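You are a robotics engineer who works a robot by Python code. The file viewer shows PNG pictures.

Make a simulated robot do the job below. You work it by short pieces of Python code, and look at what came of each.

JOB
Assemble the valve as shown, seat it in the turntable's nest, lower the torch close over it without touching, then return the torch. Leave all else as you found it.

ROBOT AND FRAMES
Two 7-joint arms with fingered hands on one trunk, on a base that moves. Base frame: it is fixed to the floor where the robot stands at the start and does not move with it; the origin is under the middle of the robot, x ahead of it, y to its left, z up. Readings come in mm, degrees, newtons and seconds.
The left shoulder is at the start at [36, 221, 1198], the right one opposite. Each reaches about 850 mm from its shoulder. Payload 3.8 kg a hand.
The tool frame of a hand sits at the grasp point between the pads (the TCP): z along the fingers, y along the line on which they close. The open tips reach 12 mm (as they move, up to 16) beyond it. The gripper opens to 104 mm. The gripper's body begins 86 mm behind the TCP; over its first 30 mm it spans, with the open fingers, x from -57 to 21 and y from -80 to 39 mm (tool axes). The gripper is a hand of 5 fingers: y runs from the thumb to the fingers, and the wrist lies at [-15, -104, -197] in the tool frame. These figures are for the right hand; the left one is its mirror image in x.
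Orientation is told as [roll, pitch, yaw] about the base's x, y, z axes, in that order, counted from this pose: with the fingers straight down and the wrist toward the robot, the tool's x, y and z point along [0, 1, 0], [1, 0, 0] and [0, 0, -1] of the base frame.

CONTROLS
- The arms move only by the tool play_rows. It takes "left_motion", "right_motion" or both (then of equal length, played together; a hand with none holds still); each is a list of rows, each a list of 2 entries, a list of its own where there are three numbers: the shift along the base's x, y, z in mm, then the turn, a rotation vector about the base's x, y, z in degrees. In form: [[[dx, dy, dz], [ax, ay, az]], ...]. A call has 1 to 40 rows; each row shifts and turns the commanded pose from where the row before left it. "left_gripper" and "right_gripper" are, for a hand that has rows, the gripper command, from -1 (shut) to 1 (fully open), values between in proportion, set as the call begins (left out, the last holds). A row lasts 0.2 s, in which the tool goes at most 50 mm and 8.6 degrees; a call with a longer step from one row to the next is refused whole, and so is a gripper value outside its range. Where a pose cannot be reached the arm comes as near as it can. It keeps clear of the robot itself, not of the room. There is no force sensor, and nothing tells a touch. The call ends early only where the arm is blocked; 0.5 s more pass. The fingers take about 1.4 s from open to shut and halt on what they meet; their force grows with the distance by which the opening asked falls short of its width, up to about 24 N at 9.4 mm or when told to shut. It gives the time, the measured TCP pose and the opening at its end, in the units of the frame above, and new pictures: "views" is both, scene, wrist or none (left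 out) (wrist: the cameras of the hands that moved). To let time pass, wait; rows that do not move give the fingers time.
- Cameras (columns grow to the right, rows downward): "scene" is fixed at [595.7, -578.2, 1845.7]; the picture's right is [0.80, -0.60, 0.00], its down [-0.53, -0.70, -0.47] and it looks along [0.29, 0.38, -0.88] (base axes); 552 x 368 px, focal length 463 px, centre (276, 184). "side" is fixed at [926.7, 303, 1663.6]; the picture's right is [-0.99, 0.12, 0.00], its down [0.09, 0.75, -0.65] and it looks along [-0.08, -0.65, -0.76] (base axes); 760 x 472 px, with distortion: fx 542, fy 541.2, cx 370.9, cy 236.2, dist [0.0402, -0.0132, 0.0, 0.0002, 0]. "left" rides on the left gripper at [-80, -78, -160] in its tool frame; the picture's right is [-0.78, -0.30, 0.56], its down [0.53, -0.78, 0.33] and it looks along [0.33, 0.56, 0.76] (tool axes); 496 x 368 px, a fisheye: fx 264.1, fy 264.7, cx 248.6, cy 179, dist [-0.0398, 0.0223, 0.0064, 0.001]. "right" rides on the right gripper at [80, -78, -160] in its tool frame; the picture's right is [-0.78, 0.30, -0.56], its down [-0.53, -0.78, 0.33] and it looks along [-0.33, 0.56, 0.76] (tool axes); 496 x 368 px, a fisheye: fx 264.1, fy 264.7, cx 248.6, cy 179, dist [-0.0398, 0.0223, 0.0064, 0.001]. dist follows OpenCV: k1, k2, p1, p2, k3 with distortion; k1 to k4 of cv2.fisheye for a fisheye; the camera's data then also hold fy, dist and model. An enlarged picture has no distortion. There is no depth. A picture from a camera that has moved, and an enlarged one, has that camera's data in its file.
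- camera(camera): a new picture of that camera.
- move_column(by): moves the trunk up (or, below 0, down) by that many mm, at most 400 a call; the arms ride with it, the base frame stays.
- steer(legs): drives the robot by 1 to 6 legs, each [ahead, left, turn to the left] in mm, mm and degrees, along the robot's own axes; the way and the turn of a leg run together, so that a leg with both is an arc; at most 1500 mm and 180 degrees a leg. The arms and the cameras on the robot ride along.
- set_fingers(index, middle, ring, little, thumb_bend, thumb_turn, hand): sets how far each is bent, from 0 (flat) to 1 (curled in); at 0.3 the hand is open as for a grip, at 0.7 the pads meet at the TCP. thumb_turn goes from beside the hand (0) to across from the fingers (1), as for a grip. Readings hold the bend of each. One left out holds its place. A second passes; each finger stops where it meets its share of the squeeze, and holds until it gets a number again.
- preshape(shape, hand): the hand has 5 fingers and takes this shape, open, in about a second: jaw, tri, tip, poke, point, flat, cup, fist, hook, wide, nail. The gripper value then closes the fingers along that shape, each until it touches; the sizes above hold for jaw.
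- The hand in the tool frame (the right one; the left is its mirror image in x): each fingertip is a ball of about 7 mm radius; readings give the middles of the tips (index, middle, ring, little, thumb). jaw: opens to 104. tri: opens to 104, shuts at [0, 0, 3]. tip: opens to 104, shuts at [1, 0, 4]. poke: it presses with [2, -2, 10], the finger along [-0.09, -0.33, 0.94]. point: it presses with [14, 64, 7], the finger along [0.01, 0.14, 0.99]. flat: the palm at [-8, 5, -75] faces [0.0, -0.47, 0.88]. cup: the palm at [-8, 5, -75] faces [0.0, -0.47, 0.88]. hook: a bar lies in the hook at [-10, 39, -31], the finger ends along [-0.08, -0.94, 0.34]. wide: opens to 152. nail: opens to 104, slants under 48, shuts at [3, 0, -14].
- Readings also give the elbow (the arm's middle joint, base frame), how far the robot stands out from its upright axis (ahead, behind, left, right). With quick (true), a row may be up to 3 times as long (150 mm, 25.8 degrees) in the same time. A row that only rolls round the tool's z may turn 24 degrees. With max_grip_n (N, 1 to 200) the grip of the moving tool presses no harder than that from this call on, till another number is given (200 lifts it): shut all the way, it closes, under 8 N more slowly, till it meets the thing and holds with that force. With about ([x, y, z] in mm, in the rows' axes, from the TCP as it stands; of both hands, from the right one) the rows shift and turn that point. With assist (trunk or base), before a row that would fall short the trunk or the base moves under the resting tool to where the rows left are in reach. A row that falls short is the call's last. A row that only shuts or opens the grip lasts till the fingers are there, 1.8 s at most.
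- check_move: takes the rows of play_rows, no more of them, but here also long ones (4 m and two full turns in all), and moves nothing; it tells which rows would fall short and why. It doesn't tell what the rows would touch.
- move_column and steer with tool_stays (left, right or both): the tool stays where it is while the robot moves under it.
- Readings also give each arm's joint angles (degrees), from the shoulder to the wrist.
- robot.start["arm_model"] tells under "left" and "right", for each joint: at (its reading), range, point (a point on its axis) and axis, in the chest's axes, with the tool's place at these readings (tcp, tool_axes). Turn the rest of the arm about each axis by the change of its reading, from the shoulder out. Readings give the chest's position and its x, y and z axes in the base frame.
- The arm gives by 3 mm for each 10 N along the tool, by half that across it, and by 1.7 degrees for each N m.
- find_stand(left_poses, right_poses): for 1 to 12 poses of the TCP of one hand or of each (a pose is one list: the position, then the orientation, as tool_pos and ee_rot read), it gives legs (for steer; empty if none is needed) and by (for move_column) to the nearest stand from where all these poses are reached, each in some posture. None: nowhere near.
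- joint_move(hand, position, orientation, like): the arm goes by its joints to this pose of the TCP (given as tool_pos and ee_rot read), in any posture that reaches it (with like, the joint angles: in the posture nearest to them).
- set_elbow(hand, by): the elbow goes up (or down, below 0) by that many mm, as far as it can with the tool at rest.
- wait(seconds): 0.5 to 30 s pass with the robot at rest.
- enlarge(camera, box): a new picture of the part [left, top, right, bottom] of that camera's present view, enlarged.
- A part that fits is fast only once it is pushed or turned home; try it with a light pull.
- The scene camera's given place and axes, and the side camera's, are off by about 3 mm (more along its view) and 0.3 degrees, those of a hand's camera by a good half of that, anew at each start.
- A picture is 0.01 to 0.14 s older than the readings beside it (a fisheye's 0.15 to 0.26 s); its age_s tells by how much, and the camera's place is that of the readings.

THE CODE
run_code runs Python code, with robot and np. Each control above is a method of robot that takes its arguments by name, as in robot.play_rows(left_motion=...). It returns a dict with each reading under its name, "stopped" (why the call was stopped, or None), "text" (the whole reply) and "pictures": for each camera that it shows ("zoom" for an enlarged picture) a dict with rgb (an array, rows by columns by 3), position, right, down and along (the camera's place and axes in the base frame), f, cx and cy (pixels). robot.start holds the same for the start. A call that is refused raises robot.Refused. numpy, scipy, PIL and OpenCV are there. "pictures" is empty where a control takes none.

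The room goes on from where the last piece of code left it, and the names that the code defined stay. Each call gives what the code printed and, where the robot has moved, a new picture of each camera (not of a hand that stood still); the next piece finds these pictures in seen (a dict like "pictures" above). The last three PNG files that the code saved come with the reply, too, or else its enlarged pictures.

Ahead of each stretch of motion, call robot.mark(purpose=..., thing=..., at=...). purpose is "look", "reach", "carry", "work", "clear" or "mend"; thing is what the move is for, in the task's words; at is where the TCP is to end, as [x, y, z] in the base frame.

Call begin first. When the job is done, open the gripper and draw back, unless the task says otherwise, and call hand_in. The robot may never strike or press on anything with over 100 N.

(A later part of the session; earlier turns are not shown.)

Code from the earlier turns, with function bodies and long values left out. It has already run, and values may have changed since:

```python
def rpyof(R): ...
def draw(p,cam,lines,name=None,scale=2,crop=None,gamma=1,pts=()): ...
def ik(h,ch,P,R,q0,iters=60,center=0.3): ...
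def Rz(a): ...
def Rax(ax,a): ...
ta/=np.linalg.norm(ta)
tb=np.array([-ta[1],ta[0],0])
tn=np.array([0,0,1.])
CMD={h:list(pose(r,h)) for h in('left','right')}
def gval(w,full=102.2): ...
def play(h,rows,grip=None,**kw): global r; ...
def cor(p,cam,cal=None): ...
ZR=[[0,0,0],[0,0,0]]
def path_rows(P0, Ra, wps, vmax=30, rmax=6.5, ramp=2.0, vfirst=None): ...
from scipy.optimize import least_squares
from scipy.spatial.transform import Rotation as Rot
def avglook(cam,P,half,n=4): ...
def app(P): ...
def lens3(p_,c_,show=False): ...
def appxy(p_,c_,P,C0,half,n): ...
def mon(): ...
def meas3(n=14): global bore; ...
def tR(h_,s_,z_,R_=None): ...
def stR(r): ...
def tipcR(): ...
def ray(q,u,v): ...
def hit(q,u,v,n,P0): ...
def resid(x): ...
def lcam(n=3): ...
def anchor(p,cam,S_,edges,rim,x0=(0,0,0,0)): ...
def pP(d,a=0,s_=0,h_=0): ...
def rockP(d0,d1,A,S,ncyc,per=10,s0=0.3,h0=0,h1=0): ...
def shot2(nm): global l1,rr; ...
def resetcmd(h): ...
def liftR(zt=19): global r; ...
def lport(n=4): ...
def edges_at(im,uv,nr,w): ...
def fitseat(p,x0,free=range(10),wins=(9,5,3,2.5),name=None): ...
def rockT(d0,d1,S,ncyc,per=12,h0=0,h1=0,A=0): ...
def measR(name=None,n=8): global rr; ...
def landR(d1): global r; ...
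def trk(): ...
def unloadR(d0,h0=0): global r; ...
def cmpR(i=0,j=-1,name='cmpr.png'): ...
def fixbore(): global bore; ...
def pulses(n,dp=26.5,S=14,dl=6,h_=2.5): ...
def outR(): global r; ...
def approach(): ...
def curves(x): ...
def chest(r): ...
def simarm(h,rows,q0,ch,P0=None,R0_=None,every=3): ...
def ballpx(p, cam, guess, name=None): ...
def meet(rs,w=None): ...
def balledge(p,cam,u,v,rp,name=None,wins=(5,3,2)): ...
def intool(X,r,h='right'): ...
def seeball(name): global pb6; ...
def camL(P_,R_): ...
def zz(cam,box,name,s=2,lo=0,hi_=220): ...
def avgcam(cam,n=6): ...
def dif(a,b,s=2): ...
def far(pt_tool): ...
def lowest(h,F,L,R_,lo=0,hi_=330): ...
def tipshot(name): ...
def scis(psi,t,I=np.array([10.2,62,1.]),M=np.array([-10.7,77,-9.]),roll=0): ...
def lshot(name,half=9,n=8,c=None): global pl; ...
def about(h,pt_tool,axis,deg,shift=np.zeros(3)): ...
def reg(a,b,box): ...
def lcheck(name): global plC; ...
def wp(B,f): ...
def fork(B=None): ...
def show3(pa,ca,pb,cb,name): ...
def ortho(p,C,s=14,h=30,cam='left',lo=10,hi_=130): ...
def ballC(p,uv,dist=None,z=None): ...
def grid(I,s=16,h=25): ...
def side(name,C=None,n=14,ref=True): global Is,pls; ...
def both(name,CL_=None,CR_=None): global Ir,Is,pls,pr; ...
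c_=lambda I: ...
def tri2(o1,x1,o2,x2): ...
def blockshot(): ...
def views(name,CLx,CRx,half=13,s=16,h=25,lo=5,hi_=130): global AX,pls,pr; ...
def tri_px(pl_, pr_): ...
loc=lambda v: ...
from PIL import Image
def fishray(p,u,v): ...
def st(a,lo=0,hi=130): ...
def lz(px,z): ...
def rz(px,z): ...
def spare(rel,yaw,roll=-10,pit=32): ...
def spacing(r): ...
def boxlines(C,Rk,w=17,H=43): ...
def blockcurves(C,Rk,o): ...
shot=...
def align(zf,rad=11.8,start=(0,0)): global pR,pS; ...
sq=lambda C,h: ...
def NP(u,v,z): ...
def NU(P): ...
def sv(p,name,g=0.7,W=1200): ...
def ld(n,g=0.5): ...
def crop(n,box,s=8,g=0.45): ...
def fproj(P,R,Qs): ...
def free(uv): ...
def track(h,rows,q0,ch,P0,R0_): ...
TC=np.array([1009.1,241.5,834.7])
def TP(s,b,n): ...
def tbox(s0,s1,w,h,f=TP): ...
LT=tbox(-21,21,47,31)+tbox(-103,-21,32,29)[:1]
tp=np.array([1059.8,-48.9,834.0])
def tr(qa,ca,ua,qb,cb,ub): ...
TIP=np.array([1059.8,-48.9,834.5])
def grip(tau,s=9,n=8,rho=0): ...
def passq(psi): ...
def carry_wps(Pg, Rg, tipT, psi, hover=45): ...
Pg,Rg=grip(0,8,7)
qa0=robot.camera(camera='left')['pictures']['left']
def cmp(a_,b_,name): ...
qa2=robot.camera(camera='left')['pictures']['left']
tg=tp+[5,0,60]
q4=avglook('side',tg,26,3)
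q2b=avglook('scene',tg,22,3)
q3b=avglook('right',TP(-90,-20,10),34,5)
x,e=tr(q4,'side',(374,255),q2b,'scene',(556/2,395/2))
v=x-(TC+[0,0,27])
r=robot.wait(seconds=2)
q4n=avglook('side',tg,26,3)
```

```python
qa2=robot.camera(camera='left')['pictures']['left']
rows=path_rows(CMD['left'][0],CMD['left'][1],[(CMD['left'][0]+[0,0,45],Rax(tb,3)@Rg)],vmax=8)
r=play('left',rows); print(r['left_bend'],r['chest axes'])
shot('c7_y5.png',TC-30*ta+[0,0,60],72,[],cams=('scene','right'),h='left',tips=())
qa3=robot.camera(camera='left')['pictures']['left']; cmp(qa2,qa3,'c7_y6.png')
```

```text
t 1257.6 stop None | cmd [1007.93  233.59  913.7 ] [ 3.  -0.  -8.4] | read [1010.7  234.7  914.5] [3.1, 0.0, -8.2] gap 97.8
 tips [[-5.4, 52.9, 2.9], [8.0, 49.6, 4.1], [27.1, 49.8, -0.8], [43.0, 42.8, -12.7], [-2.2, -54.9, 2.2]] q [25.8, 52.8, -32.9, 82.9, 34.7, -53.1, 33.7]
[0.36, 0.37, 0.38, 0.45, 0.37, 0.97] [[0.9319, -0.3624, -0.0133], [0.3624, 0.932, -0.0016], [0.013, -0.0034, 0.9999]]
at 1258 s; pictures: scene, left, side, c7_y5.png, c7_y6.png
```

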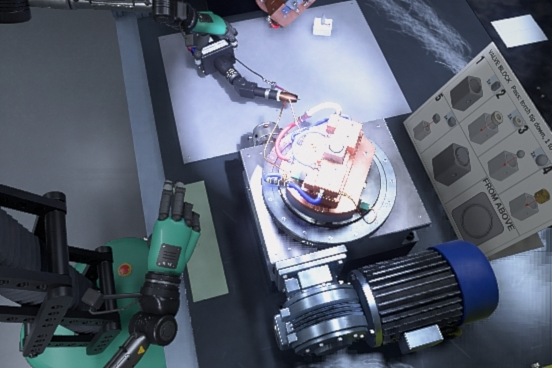

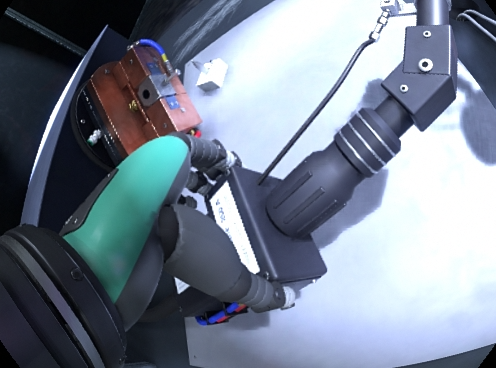

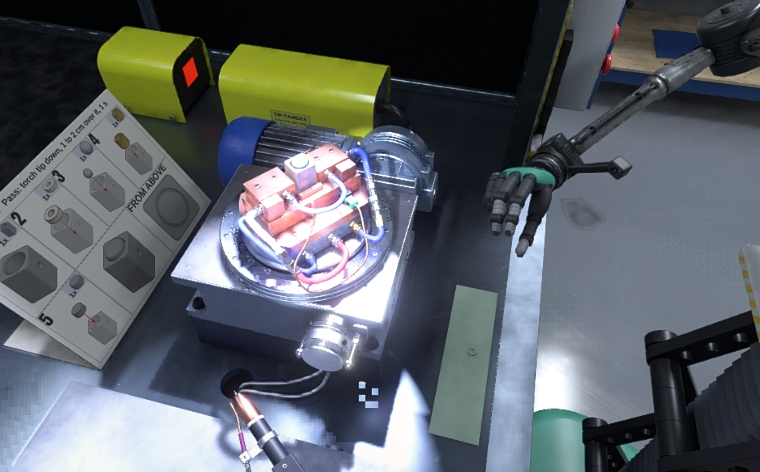

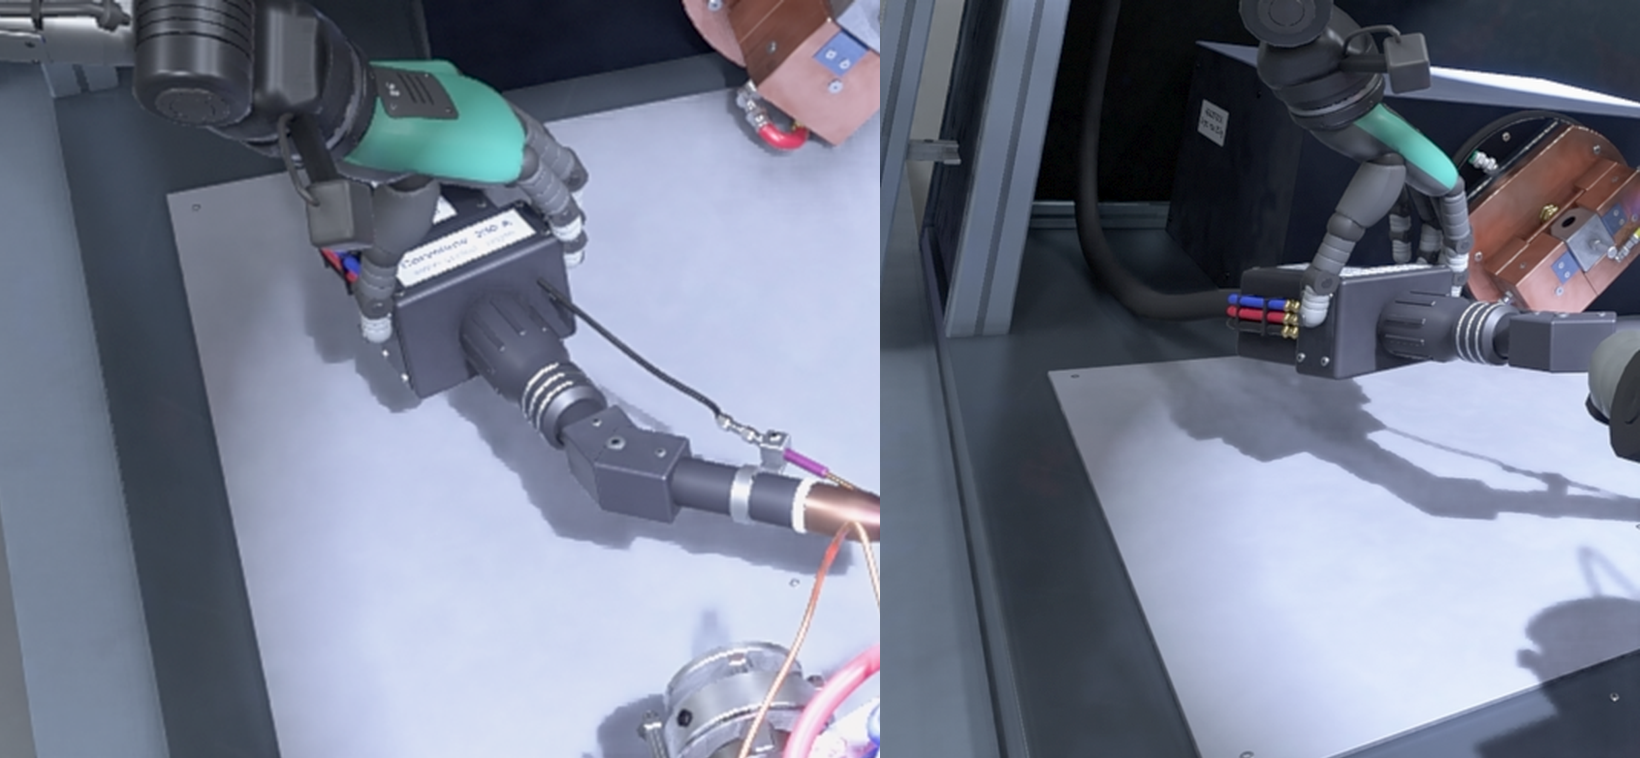

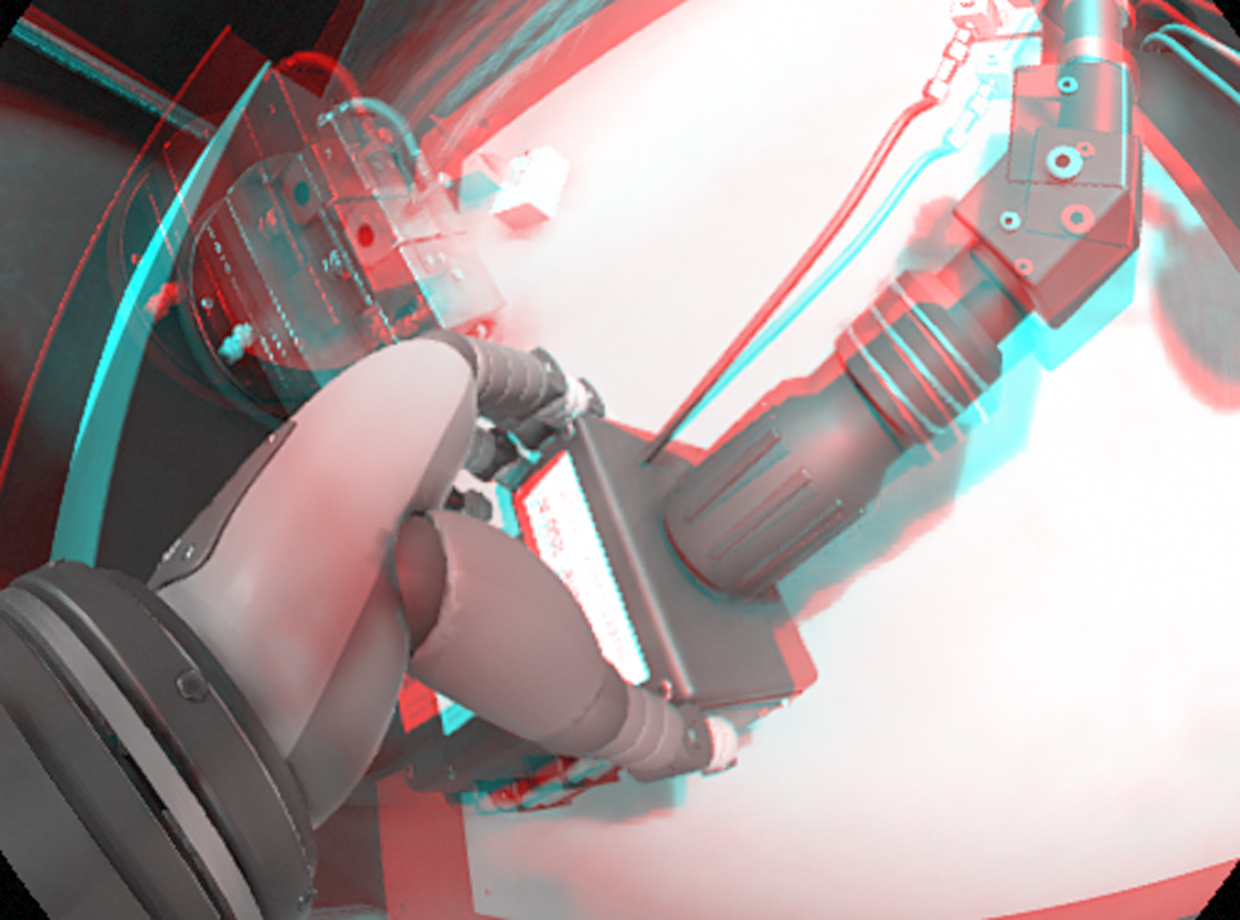

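```python
tg=tp+[10,0,120]
q4=avglook('side',tg,26,3); q2b=avglook('scene',tg,22,3)
Image.fromarray(np.hstack([q4['rgb'][:368],q2b['rgb']])).save('c7_z1.png')
P_=CMD['left'][0]
q3b=avglook('right',P_-20*tb,22,5); q1=avglook('left',P_-50*tb+[0,0,12],42,4); q2c=avglook('scene',P_+[0,0,10],26,4)
ims=[np.array(Image.fromarray((255*(q['rgb']/255.)**0.6).astype(np.uint8)).resize((int(800*q['rgb'].shape[1]/q['rgb'].shape[0]),800),Image.LANCZOS)) for q in (q3b,q1)]
Image.fromarray(np.hstack(ims)).save('c7_z2.png'); sv(q2c,'c7_z3.png',0.6,1300)
```

```text
at 1258 s; pictures: c7_z1.png, c7_z2.png, c7_z3.png
```

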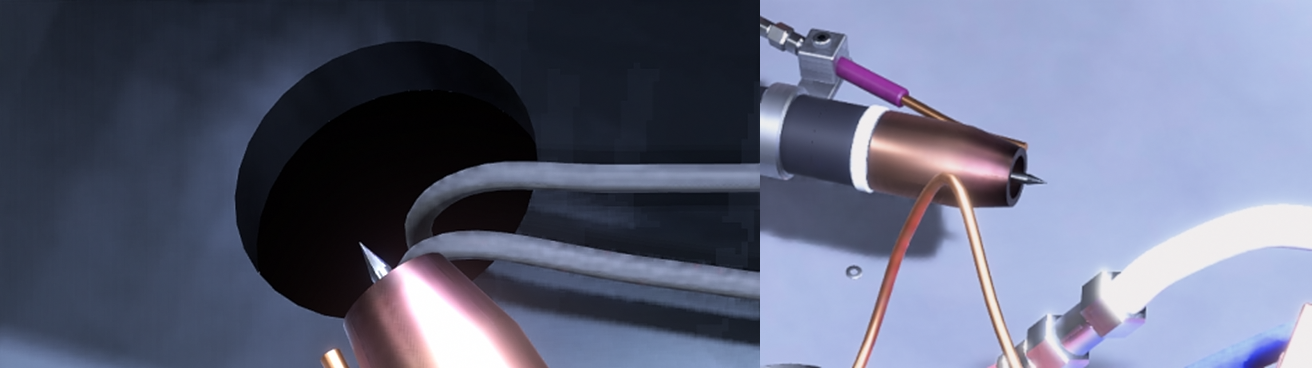

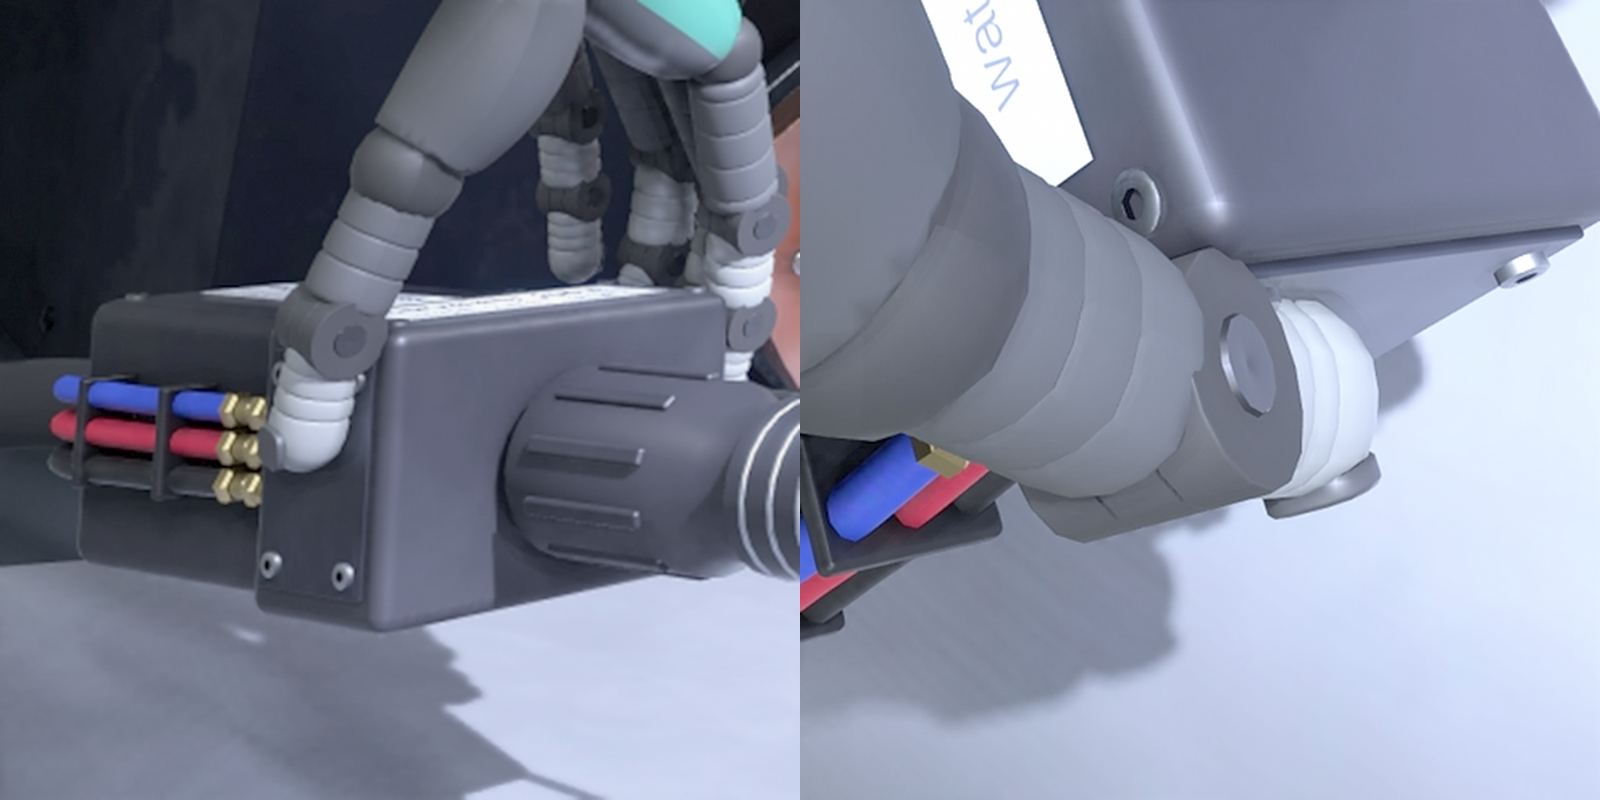

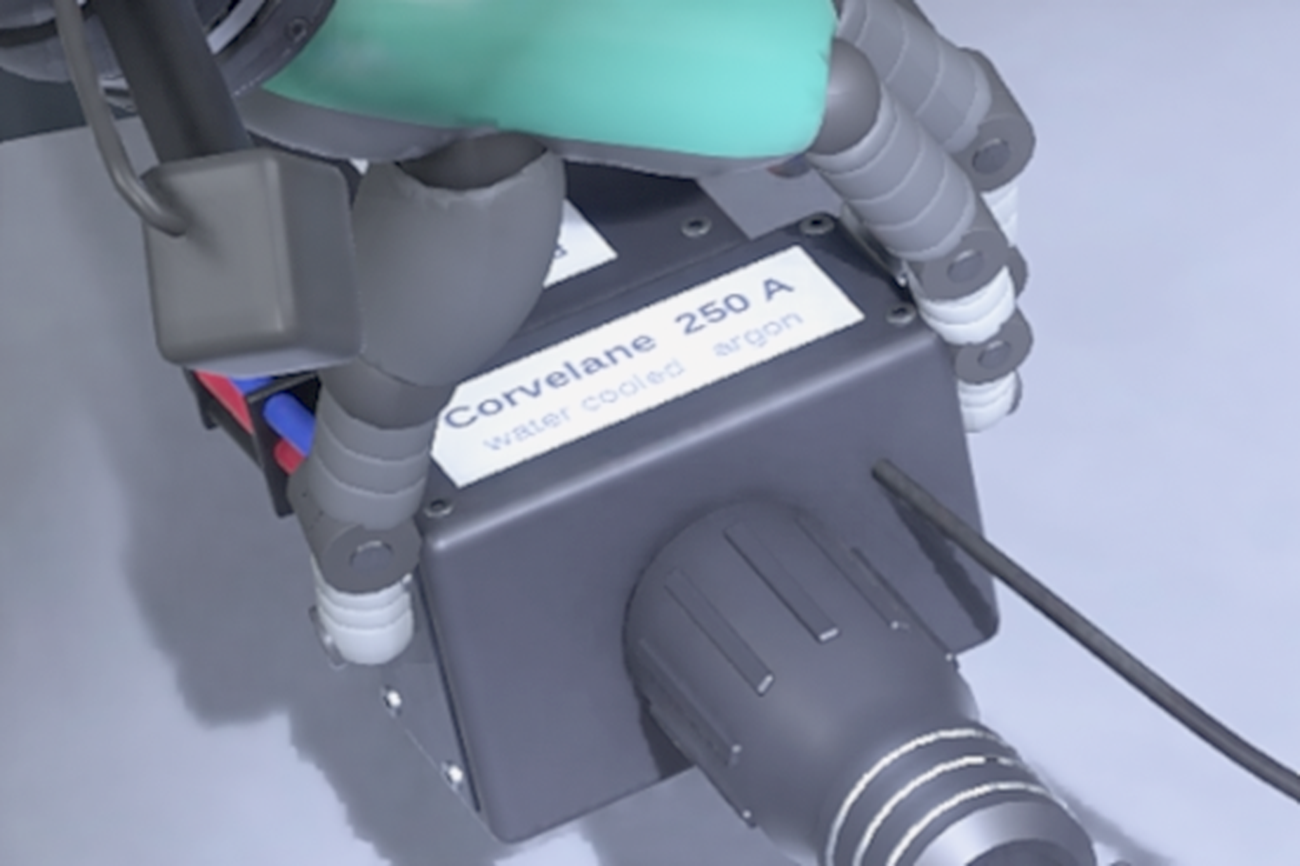

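```python
x,e=tr(q4,'side',(360,241),q2b,'scene',(287,183)); print('tip',x,e)
v=x-(TC+[0,0,72]); print('s,b,n',v@ta,v@tb,v[2],'pitch',np.degrees(np.arctan2(v[2],v@ta)))
# full pose from screws seen in the scene camera and the tip
TS={'f-':(15,-41,32.3),'f+':(15,41,32.3),'r+':(-15,41,32.3)}
obs=[(q2c,'scene',np.array((439,508))/1300*552,TS['f-']),(q2c,'scene',np.array((901,316))/1300*552,TS['f+']),(q2c,'scene',np.array((817,223))/1300*552,TS['r+']),
     (q3b,'right',np.array((374,313))/800*496,TS['f-']),(q4,'side',np.array((360,241)),(279.9,92.6,-0.2)),(q2b,'scene',np.array((287,183)),(279.9,92.6,-0.2))]
B0=np.c_[ta,tb,tn]
def torchfit(obs,x0):
    def res(z):
        Rr=Rot.from_rotvec(np.radians(z[3:])).as_matrix(); out=[]
        for q,c,uv,m in obs:
            o_,d=ray(cor(q,c),*uv); X=TC+z[:3]+B0@Rr@np.array(m) if False else TC+B0@z[:3]+B0@(Rr@np.array(m)); out.append(np.cross(X-o_,d/np.linalg.norm(d)))
        return np.concatenate(out)
    s=least_squares(res,x0); return s.x,np.abs(s.fun).max()
print(np.linalg.det(B0)); z,e=torchfit(obs,np.array([0,0,72,0,-10,0.])); print('ds,db,dn, rot about a,b,n',np.round(z,1),round(e,1))
```

```text
tip [1072.04  -48.77  954.32] 0.09565760562739793
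s,b,n 277.96959488945834 104.66189777058301 47.61994896956435 pitch 9.72117450286026
1.0
ds,db,dn, rot about a,b,n [  6.2   0.2  66.6  -0.7 -11.4   2.2] 5.1
at 1258 s; pictures: none, as the robot has not moved
```

```python
z,e=torchfit([o for o in obs if o[1]!='right'],np.array([0,0,72,0,-10,0.])); print(np.round(z,1),round(e,1))
def torchpose(z): return TC+B0@z[:3], B0@Rot.from_rotvec(np.radians(z[3:])).as_matrix()@B0.T
Ct,Rt=torchpose(z); Ph,Rh=CMD['left']
Pd=TC+Rt.T@(Ph-Ct); Rd_=Rt.T@Rh; print(Pd,rpyof(Rd_))
robot.mark(purpose="mend",thing="torch: set it down to grip it farther back, as it pivots in the hand",at=[float(v) for v in Pd])
rows=path_rows(Ph,Rh,[(Pd+[0,0,14],Rd_)],vmax=9,rmax=2)
r=play('left',rows)
qa4=robot.camera(camera='left')['pictures']['left']; cmp(qa3,qa4,'c7_z4.png')
LT2=tbox(-21,21,47,31,lambda s,b,n:TP(s,b,n+14))+[np.array([TP(165,0,14),TIP+[0,0,14]])]
shot('c7_z5.png',TC+70*ta+[0,0,20],66,LT2,cams=('scene','right'),h='left',tips=())
```

```text
[  7.    1.4  66.7  -0.2 -11.1   2.2] 0.3
[1007.15  238.43  846.59] [ 14.08  -0.   -10.61]
t 1259.6 stop None | cmd [1007.15  238.43  860.59] [ 14.08  -0.   -10.61] | read [1010.3  238.1  861.4] [14.2, 0.3, -10.4] gap 97.7
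 tips [[-5.4, 52.9, 2.9], [9.3, 49.0, 4.6], [26.7, 49.1, 1.0], [43.0, 42.8, -12.7], [-5.9, -55.2, 1.8]] q [27.1, 46.3, -38.5, 76.0, 20.1, -52.5, 34.8]
at 1260 s; pictures: scene, left, side, c7_z4.png, c7_z5.png
```

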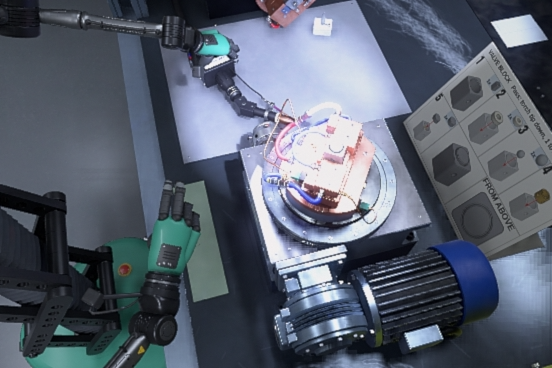

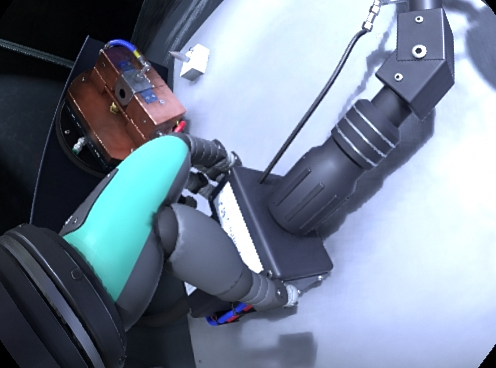

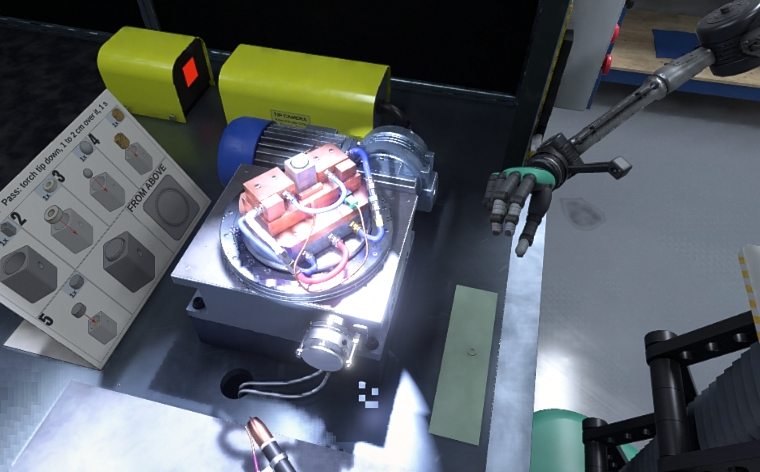

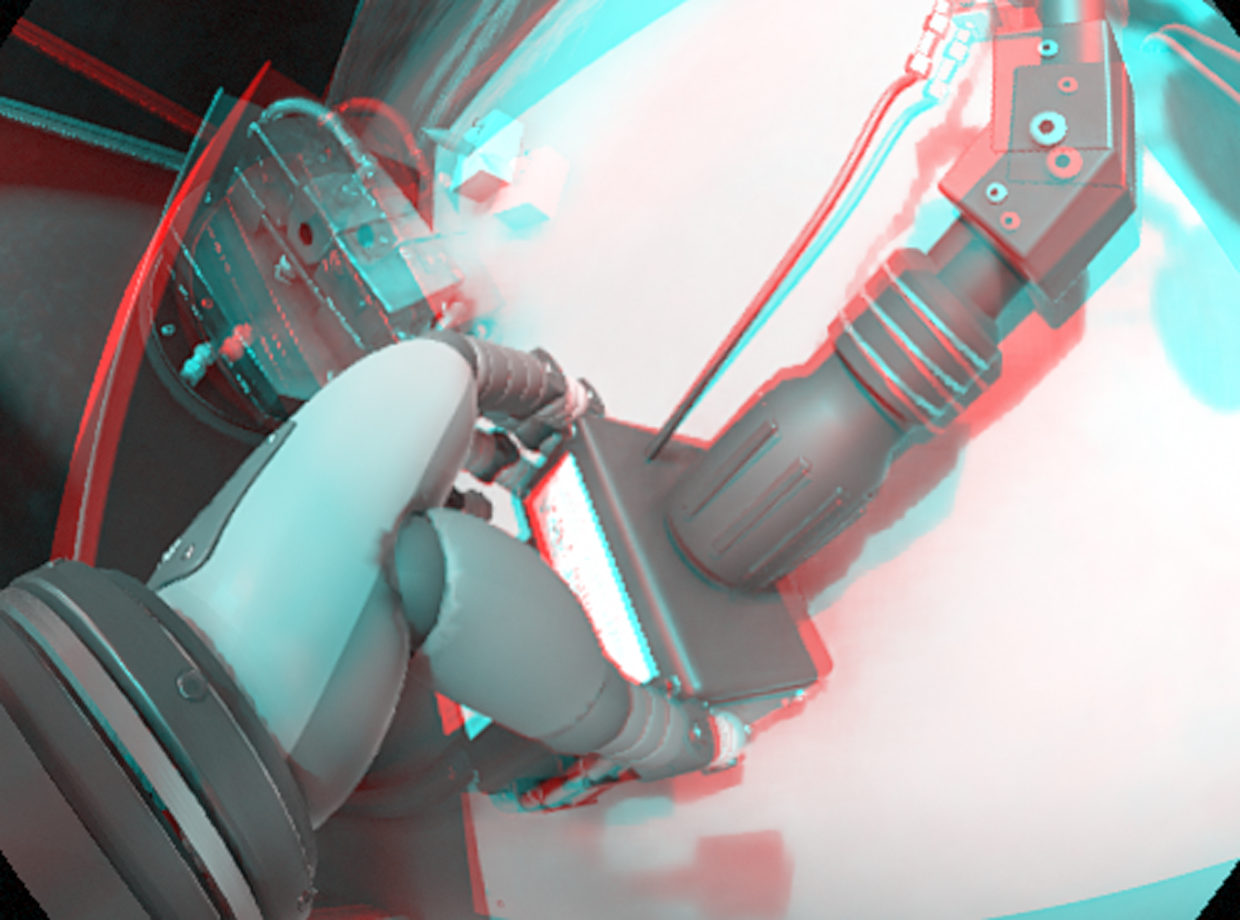

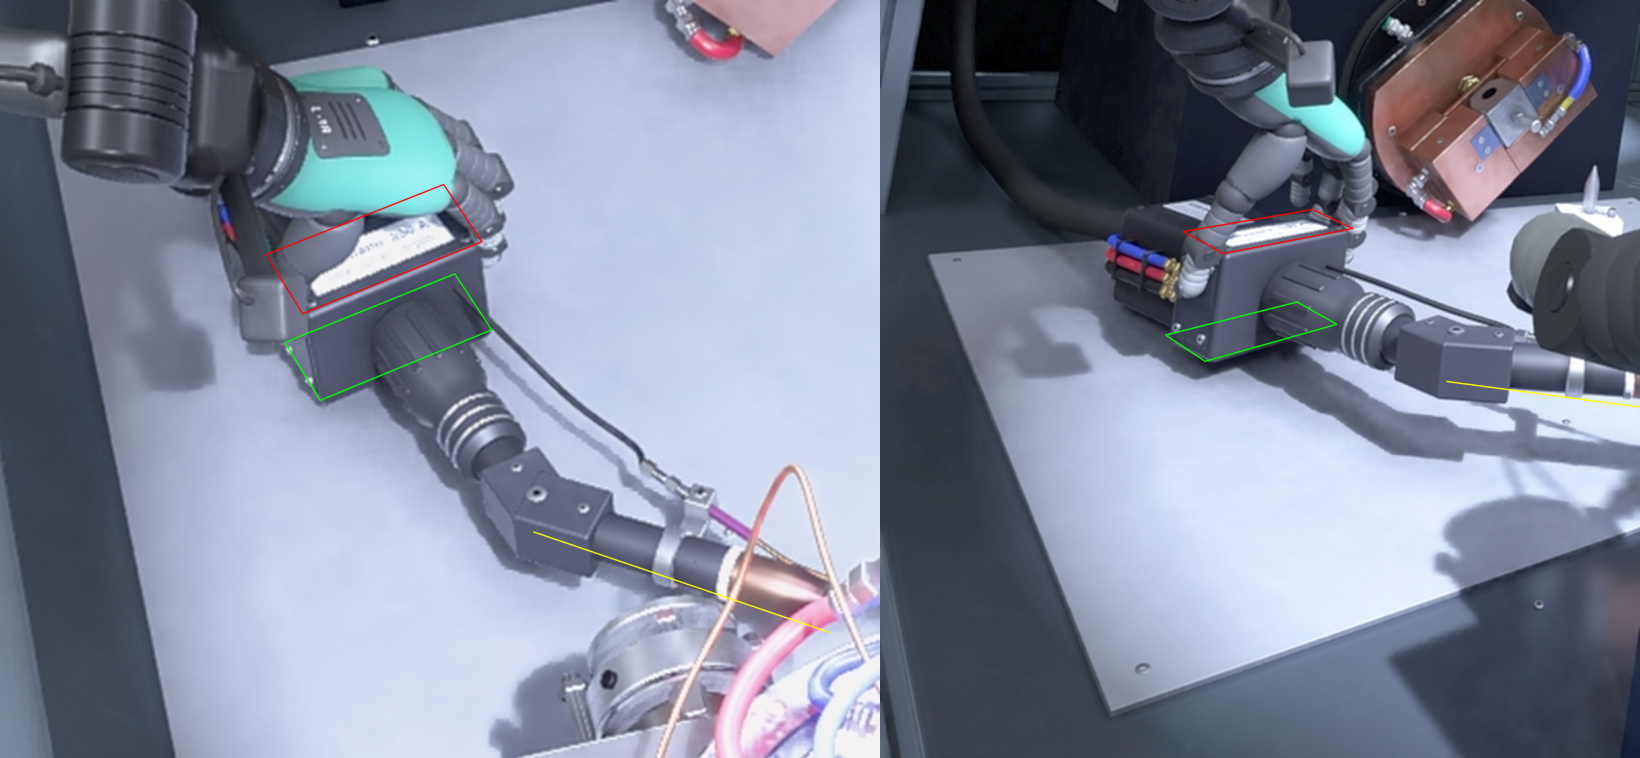

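```python
r=play('left',[[[0,0,-4],[0,0,0]],[[0,0,-5],[0,0,0]],[[0,0,-4],[0,0,0]],[[0,0,-2.5],[0,0,0]]])
LT3=tbox(-21,21,47,31)+[np.array([TP(165,0,0),TIP])]
shot('c7_z6.png',TC+70*ta+[0,0,20],66,LT3,cams=('scene','right'),h='left',tips=()); print(r['chest axes'])
```

```text
t 1260.7 stop None | cmd [1007.15  238.43  845.09] [ 14.08  -0.   -10.61] | read [1009.7  236.3  849.1] [14.6, -0.2, -10.3] gap 97.9
 tips [[-5.0, 51.8, 2.6], [9.4, 48.7, 4.0], [26.7, 49.1, 1.0], [43.0, 42.8, -12.7], [-5.9, -55.2, 1.8]] q [26.7, 45.0, -38.9, 73.9, 18.2, -50.7, 35.5]
[[0.9319, -0.3625, -0.0123], [0.3625, 0.932, -0.0006], [0.0117, -0.0039, 0.9999]]
at 1261 s; pictures: scene, left, side, c7_z6.png
```

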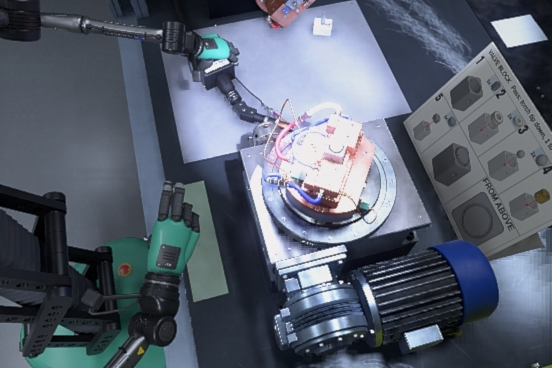

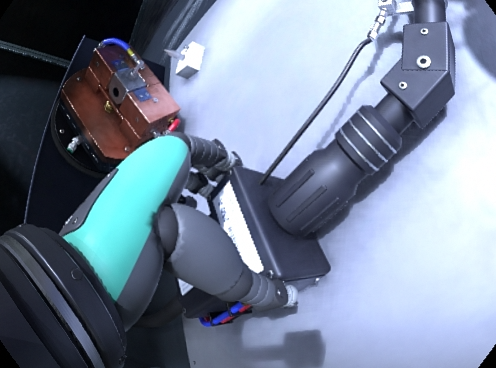

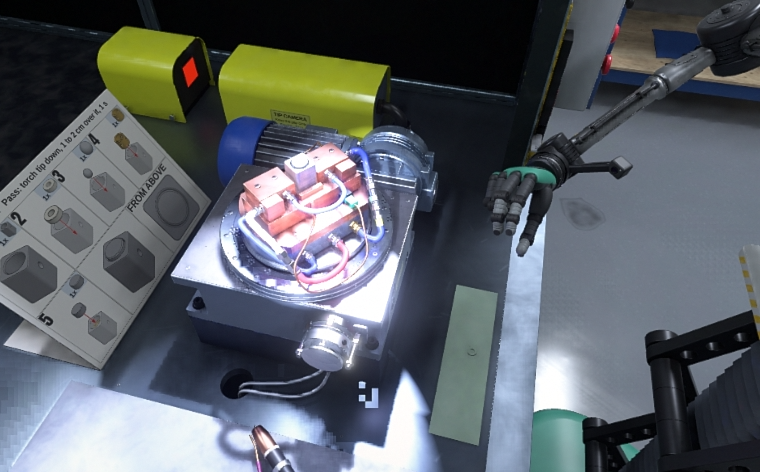

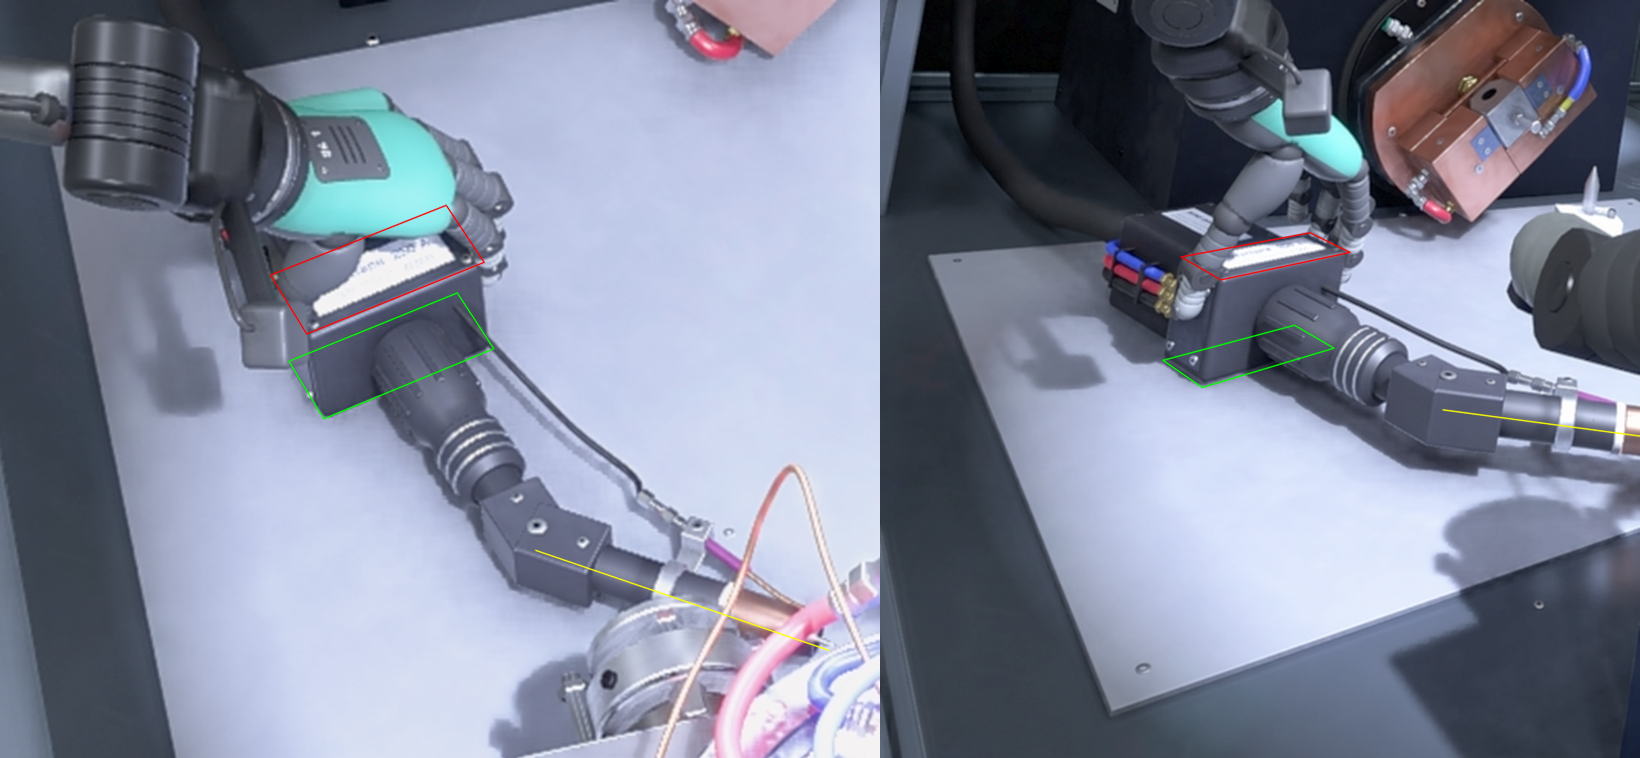

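```python
r=play('left',[[[0,0,2],[0,0,0]],[[0,0,2],[0,0,0]],ZR],grip=gval(120,152)); print(r['chest axes'])
ch=chest(r); qL=np.array(r['left_joint angles'])
for dz in (0,60):
  ch2=(ch[0]+[0,0,dz],ch[1])
  for tau in (0,8):
    Pg,Rg=grip(tau,-38,2); tipT=Rg.T@(TIP-Pg); qg,e,mg,pts=ik('left',ch2,Pg,Rg,qL,iters=60,center=0.05)
    for psi in (-60,-50,-40):
        rows=path_rows(Pg,Rg,carry_wps(Pg,Rg,tipT,psi),vmax=35,rmax=7); q,me,mm,dq,out=track('left',rows,qg,ch2,Pg,Rg)
        print(dz,tau,psi,'grip q',np.round(qg),'err',round(me,1),'mg',round(mm),np.round(q))
```

```text
t 1262.5 stop None | cmd [1007.15  238.43  849.09] [ 14.08  -0.   -10.61] | read [1009.6  236.   849. ] [14.2, -0.2, -10.4] gap 119.7
 tips [[-5.3, 66.8, -2.1], [11.1, 67.0, -0.1], [27.9, 66.7, -3.5], [42.0, 62.0, -24.0], [0.6, -66.8, -2.8]] q [26.9, 44.8, -38.8, 73.3, 19.0, -50.4, 34.9]
[[0.932, -0.3624, -0.0113], [0.3624, 0.932, 0.0], [0.0105, -0.0041, 0.9999]]
0 0 -60 grip q [ 25.  50. -35.  66.  43. -37.  23.] err 0.0 mg 19 [ 100.   -4.  -46.   49.   88.  -63. -140.]
0 0 -50 grip q [ 25.  50. -35.  66.  43. -37.  23.] err 0.0 mg 16 [ 102.   -7.  -50.   47.   79.  -58. -129.]
0 0 -40 grip q [ 25.  50. -35.  66.  43. -37.  23.] err 0.0 mg 10 [ 106.  -13.  -53.   40.   70.  -54. -119.]
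0 8 -60 grip q [ 25.  48. -36.  68.  30. -42.  30.] err 0.0 mg 21 [  96.   -2.  -46.   52.   94.  -59. -149.]
0 8 -50 grip q [ 25.  48. -36.  68.  30. -42.  30.] err 0.0 mg 19 [  98.   -4.  -51.   52.   84.  -52. -137.]
0 8 -40 grip q [ 25.  48. -36.  68.  30. -42.  30.] err 0.0 mg 15 [ 101.   -8.  -55.   48.   73.  -48. -124.]
60 0 -60 grip q [ 29.  42. -40.  50.  46. -28.  16.] err 0.0 mg 24 [  92.    1.  -51.   61.   87.  -58. -137.]
60 0 -50 grip q [ 29.  42. -40.  50.  46. -28.  16.] err 0.0 mg 21 [  94.   -2.  -55.   59.   77.  -53. -124.]
60 0 -40 grip q [ 29.  42. -40.  50.  46. -28.  16.] err 0.0 mg 17 [  98.   -6.  -59.   54.   66.  -51. -111.]
60 8 -60 grip q [ 28.  40. -39.  53.  28. -33.  28.] err 0.0 mg 22 [  89.    4.  -51.   62.   94.  -53. -148.]
60 8 -50 grip q [ 28.  40. -39.  53.  28. -33.  28.] err 0.0 mg 22 [  92.    2.  -57.   62.   83.  -46. -133.]
60 8 -40 grip q [ 28.  40. -39.  53.  28. -33.  28.] err 0.0 mg 21 [  95.   -2.  -61.   59.   70.  -43. -118.]
at 1263 s; pictures: scene, left, side
```

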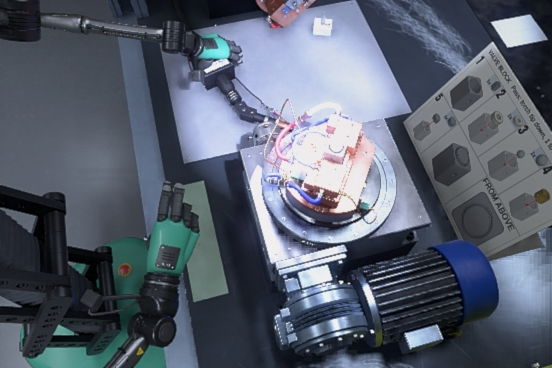

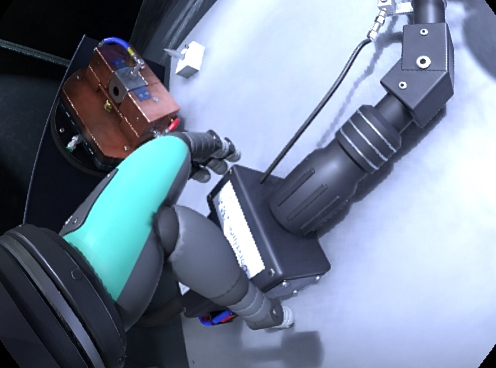

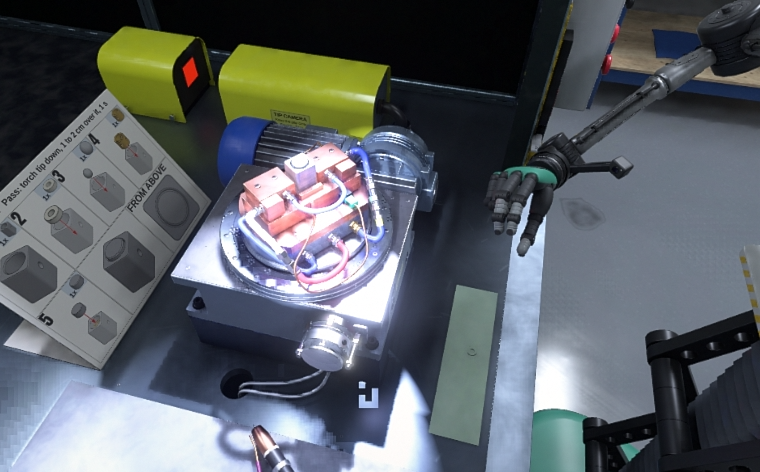

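```python
q4=avglook('side',tp,22,3); q2c=avglook('scene',TC+[0,0,20],26,4)
ims=[draw(q4,'side',[],scale=760/473,pts=[TIP])[:758,200:-200],draw(q2c,'scene',LT[:2],scale=760/368,gamma=0.6,pts=[TP(*TS['f-']),TP(*TS['f+'])])[:758]]
Image.fromarray(np.hstack(ims)).save('c7_aa1.png'); print(ims[0].shape)
```

```text
(758, 821, 3)
at 1263 s; pictures: c7_aa1.png
```

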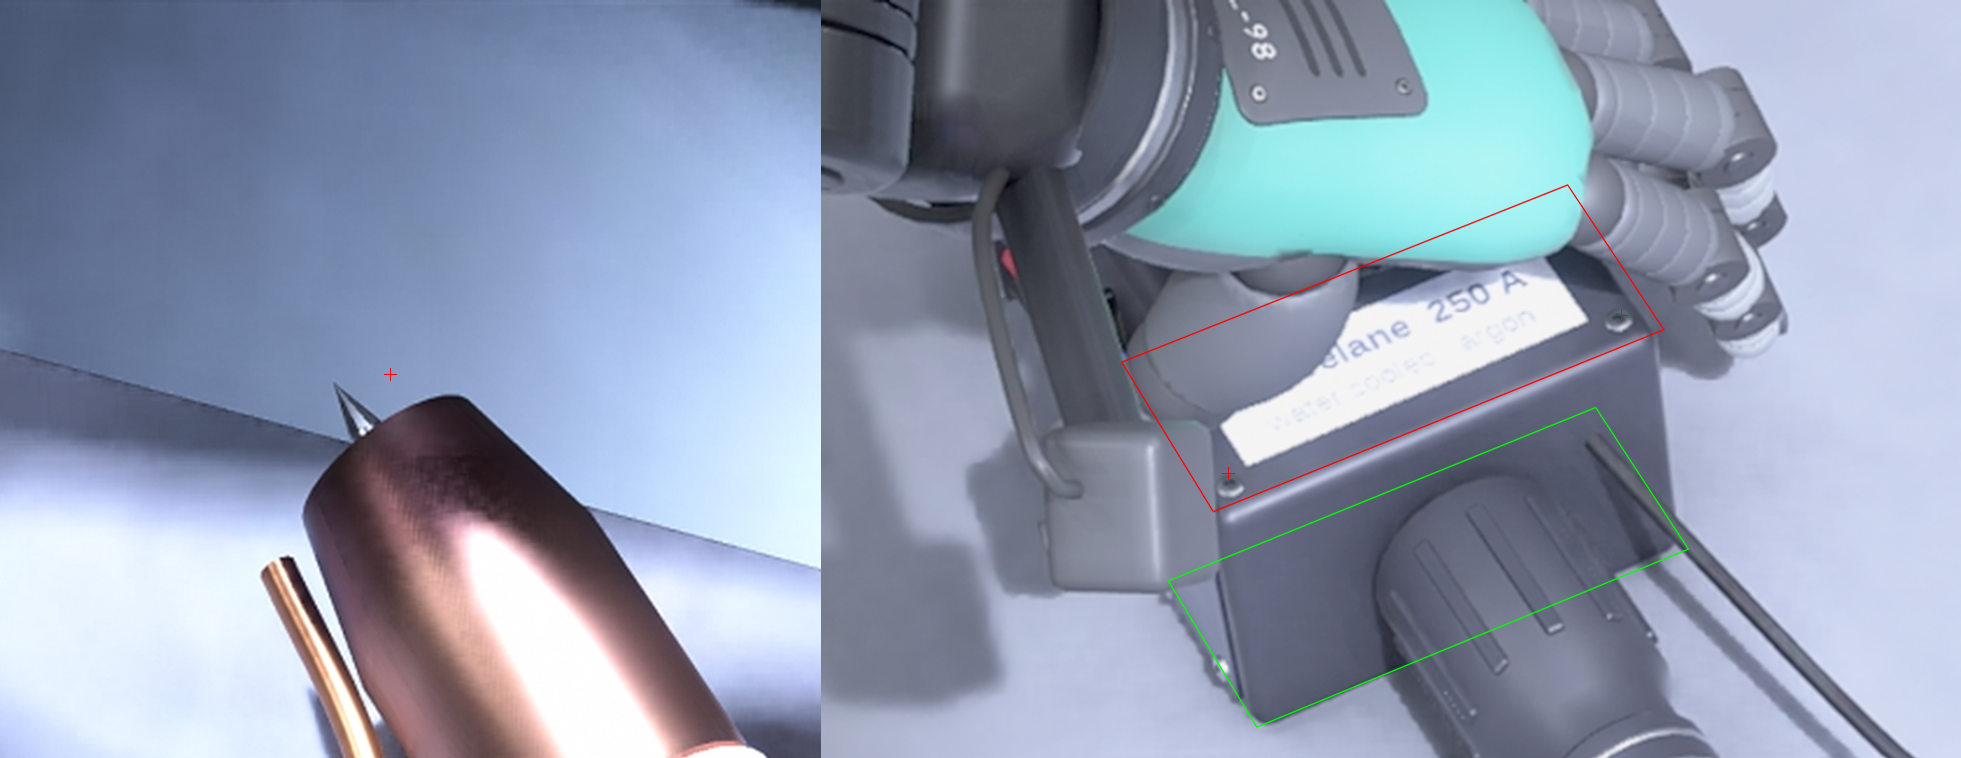

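```python
Ry_=Rz(1.1); TCn=TC+1.3*ta; tan_=Ry_@ta; tbn=Ry_@tb
def TPn(s,b,n): return TCn+s*tan_+b*tbn+n*tn
Rg=np.c_[-tan_,tbn,-tn]; Pg=TPn(-39,-3,2)
robot.mark(purpose="reach",thing="torch, by its rear box",at=[float(v) for v in Pg])
rows=path_rows(CMD['left'][0],CMD['left'][1],[(TPn(-22,-2,15),Rax(tb,4)@Rg),(TPn(-38,-3,10),Rg),(Pg,Rg)],vmax=9,rmax=3)
r=play('left',rows)
r=play('left',[ZR],grip=gval(96,152))
LTn=tbox(-21,21,47,31,TPn)[:1]+tbox(-103,-21,32,29,TPn)[:1]
shot('c7_aa2.png',TPn(-40,0,15),30,LTn,cams=('scene','right'),h='left',tips=(0,1,2,3,4))
q1=avglook('left',TPn(-30,-10,15),100,3); draw(q1,'left',LTn,'c7_aa3.png',scale=2,gamma=0.7)
```

```text
t 1264.6 stop None | cmd [1010.89  279.28  836.7 ] [ 0.   0.  -7.3] | read [1011.8  278.3  838.2] [0.0, 0.0, -7.2] gap 119.7
 tips [[-5.3, 66.8, -2.1], [11.1, 67.0, -0.1], [27.9, 66.7, -3.5], [42.5, 64.8, -25.7], [0.6, -66.8, -2.8]] q [24.2, 50.8, -35.8, 67.5, 41.8, -37.5, 26.8]
t 1265.9 stop None | cmd [1010.89  279.28  836.7 ] [ 0.   0.  -7.3] | read [1011.8  278.3  838.3] [0.0, 0.0, -7.2] gap 96.2
 tips [[-6.1, 52.5, 4.6], [11.2, 54.2, 2.9], [27.4, 54.3, -0.3], [42.9, 54.2, -18.6], [0.1, -56.9, 2.1]] q [24.2, 50.8, -35.8, 67.6, 41.7, -37.5, 26.9]
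at 1266 s; pictures: scene, left, side, c7_aa2.png, c7_aa3.png
```

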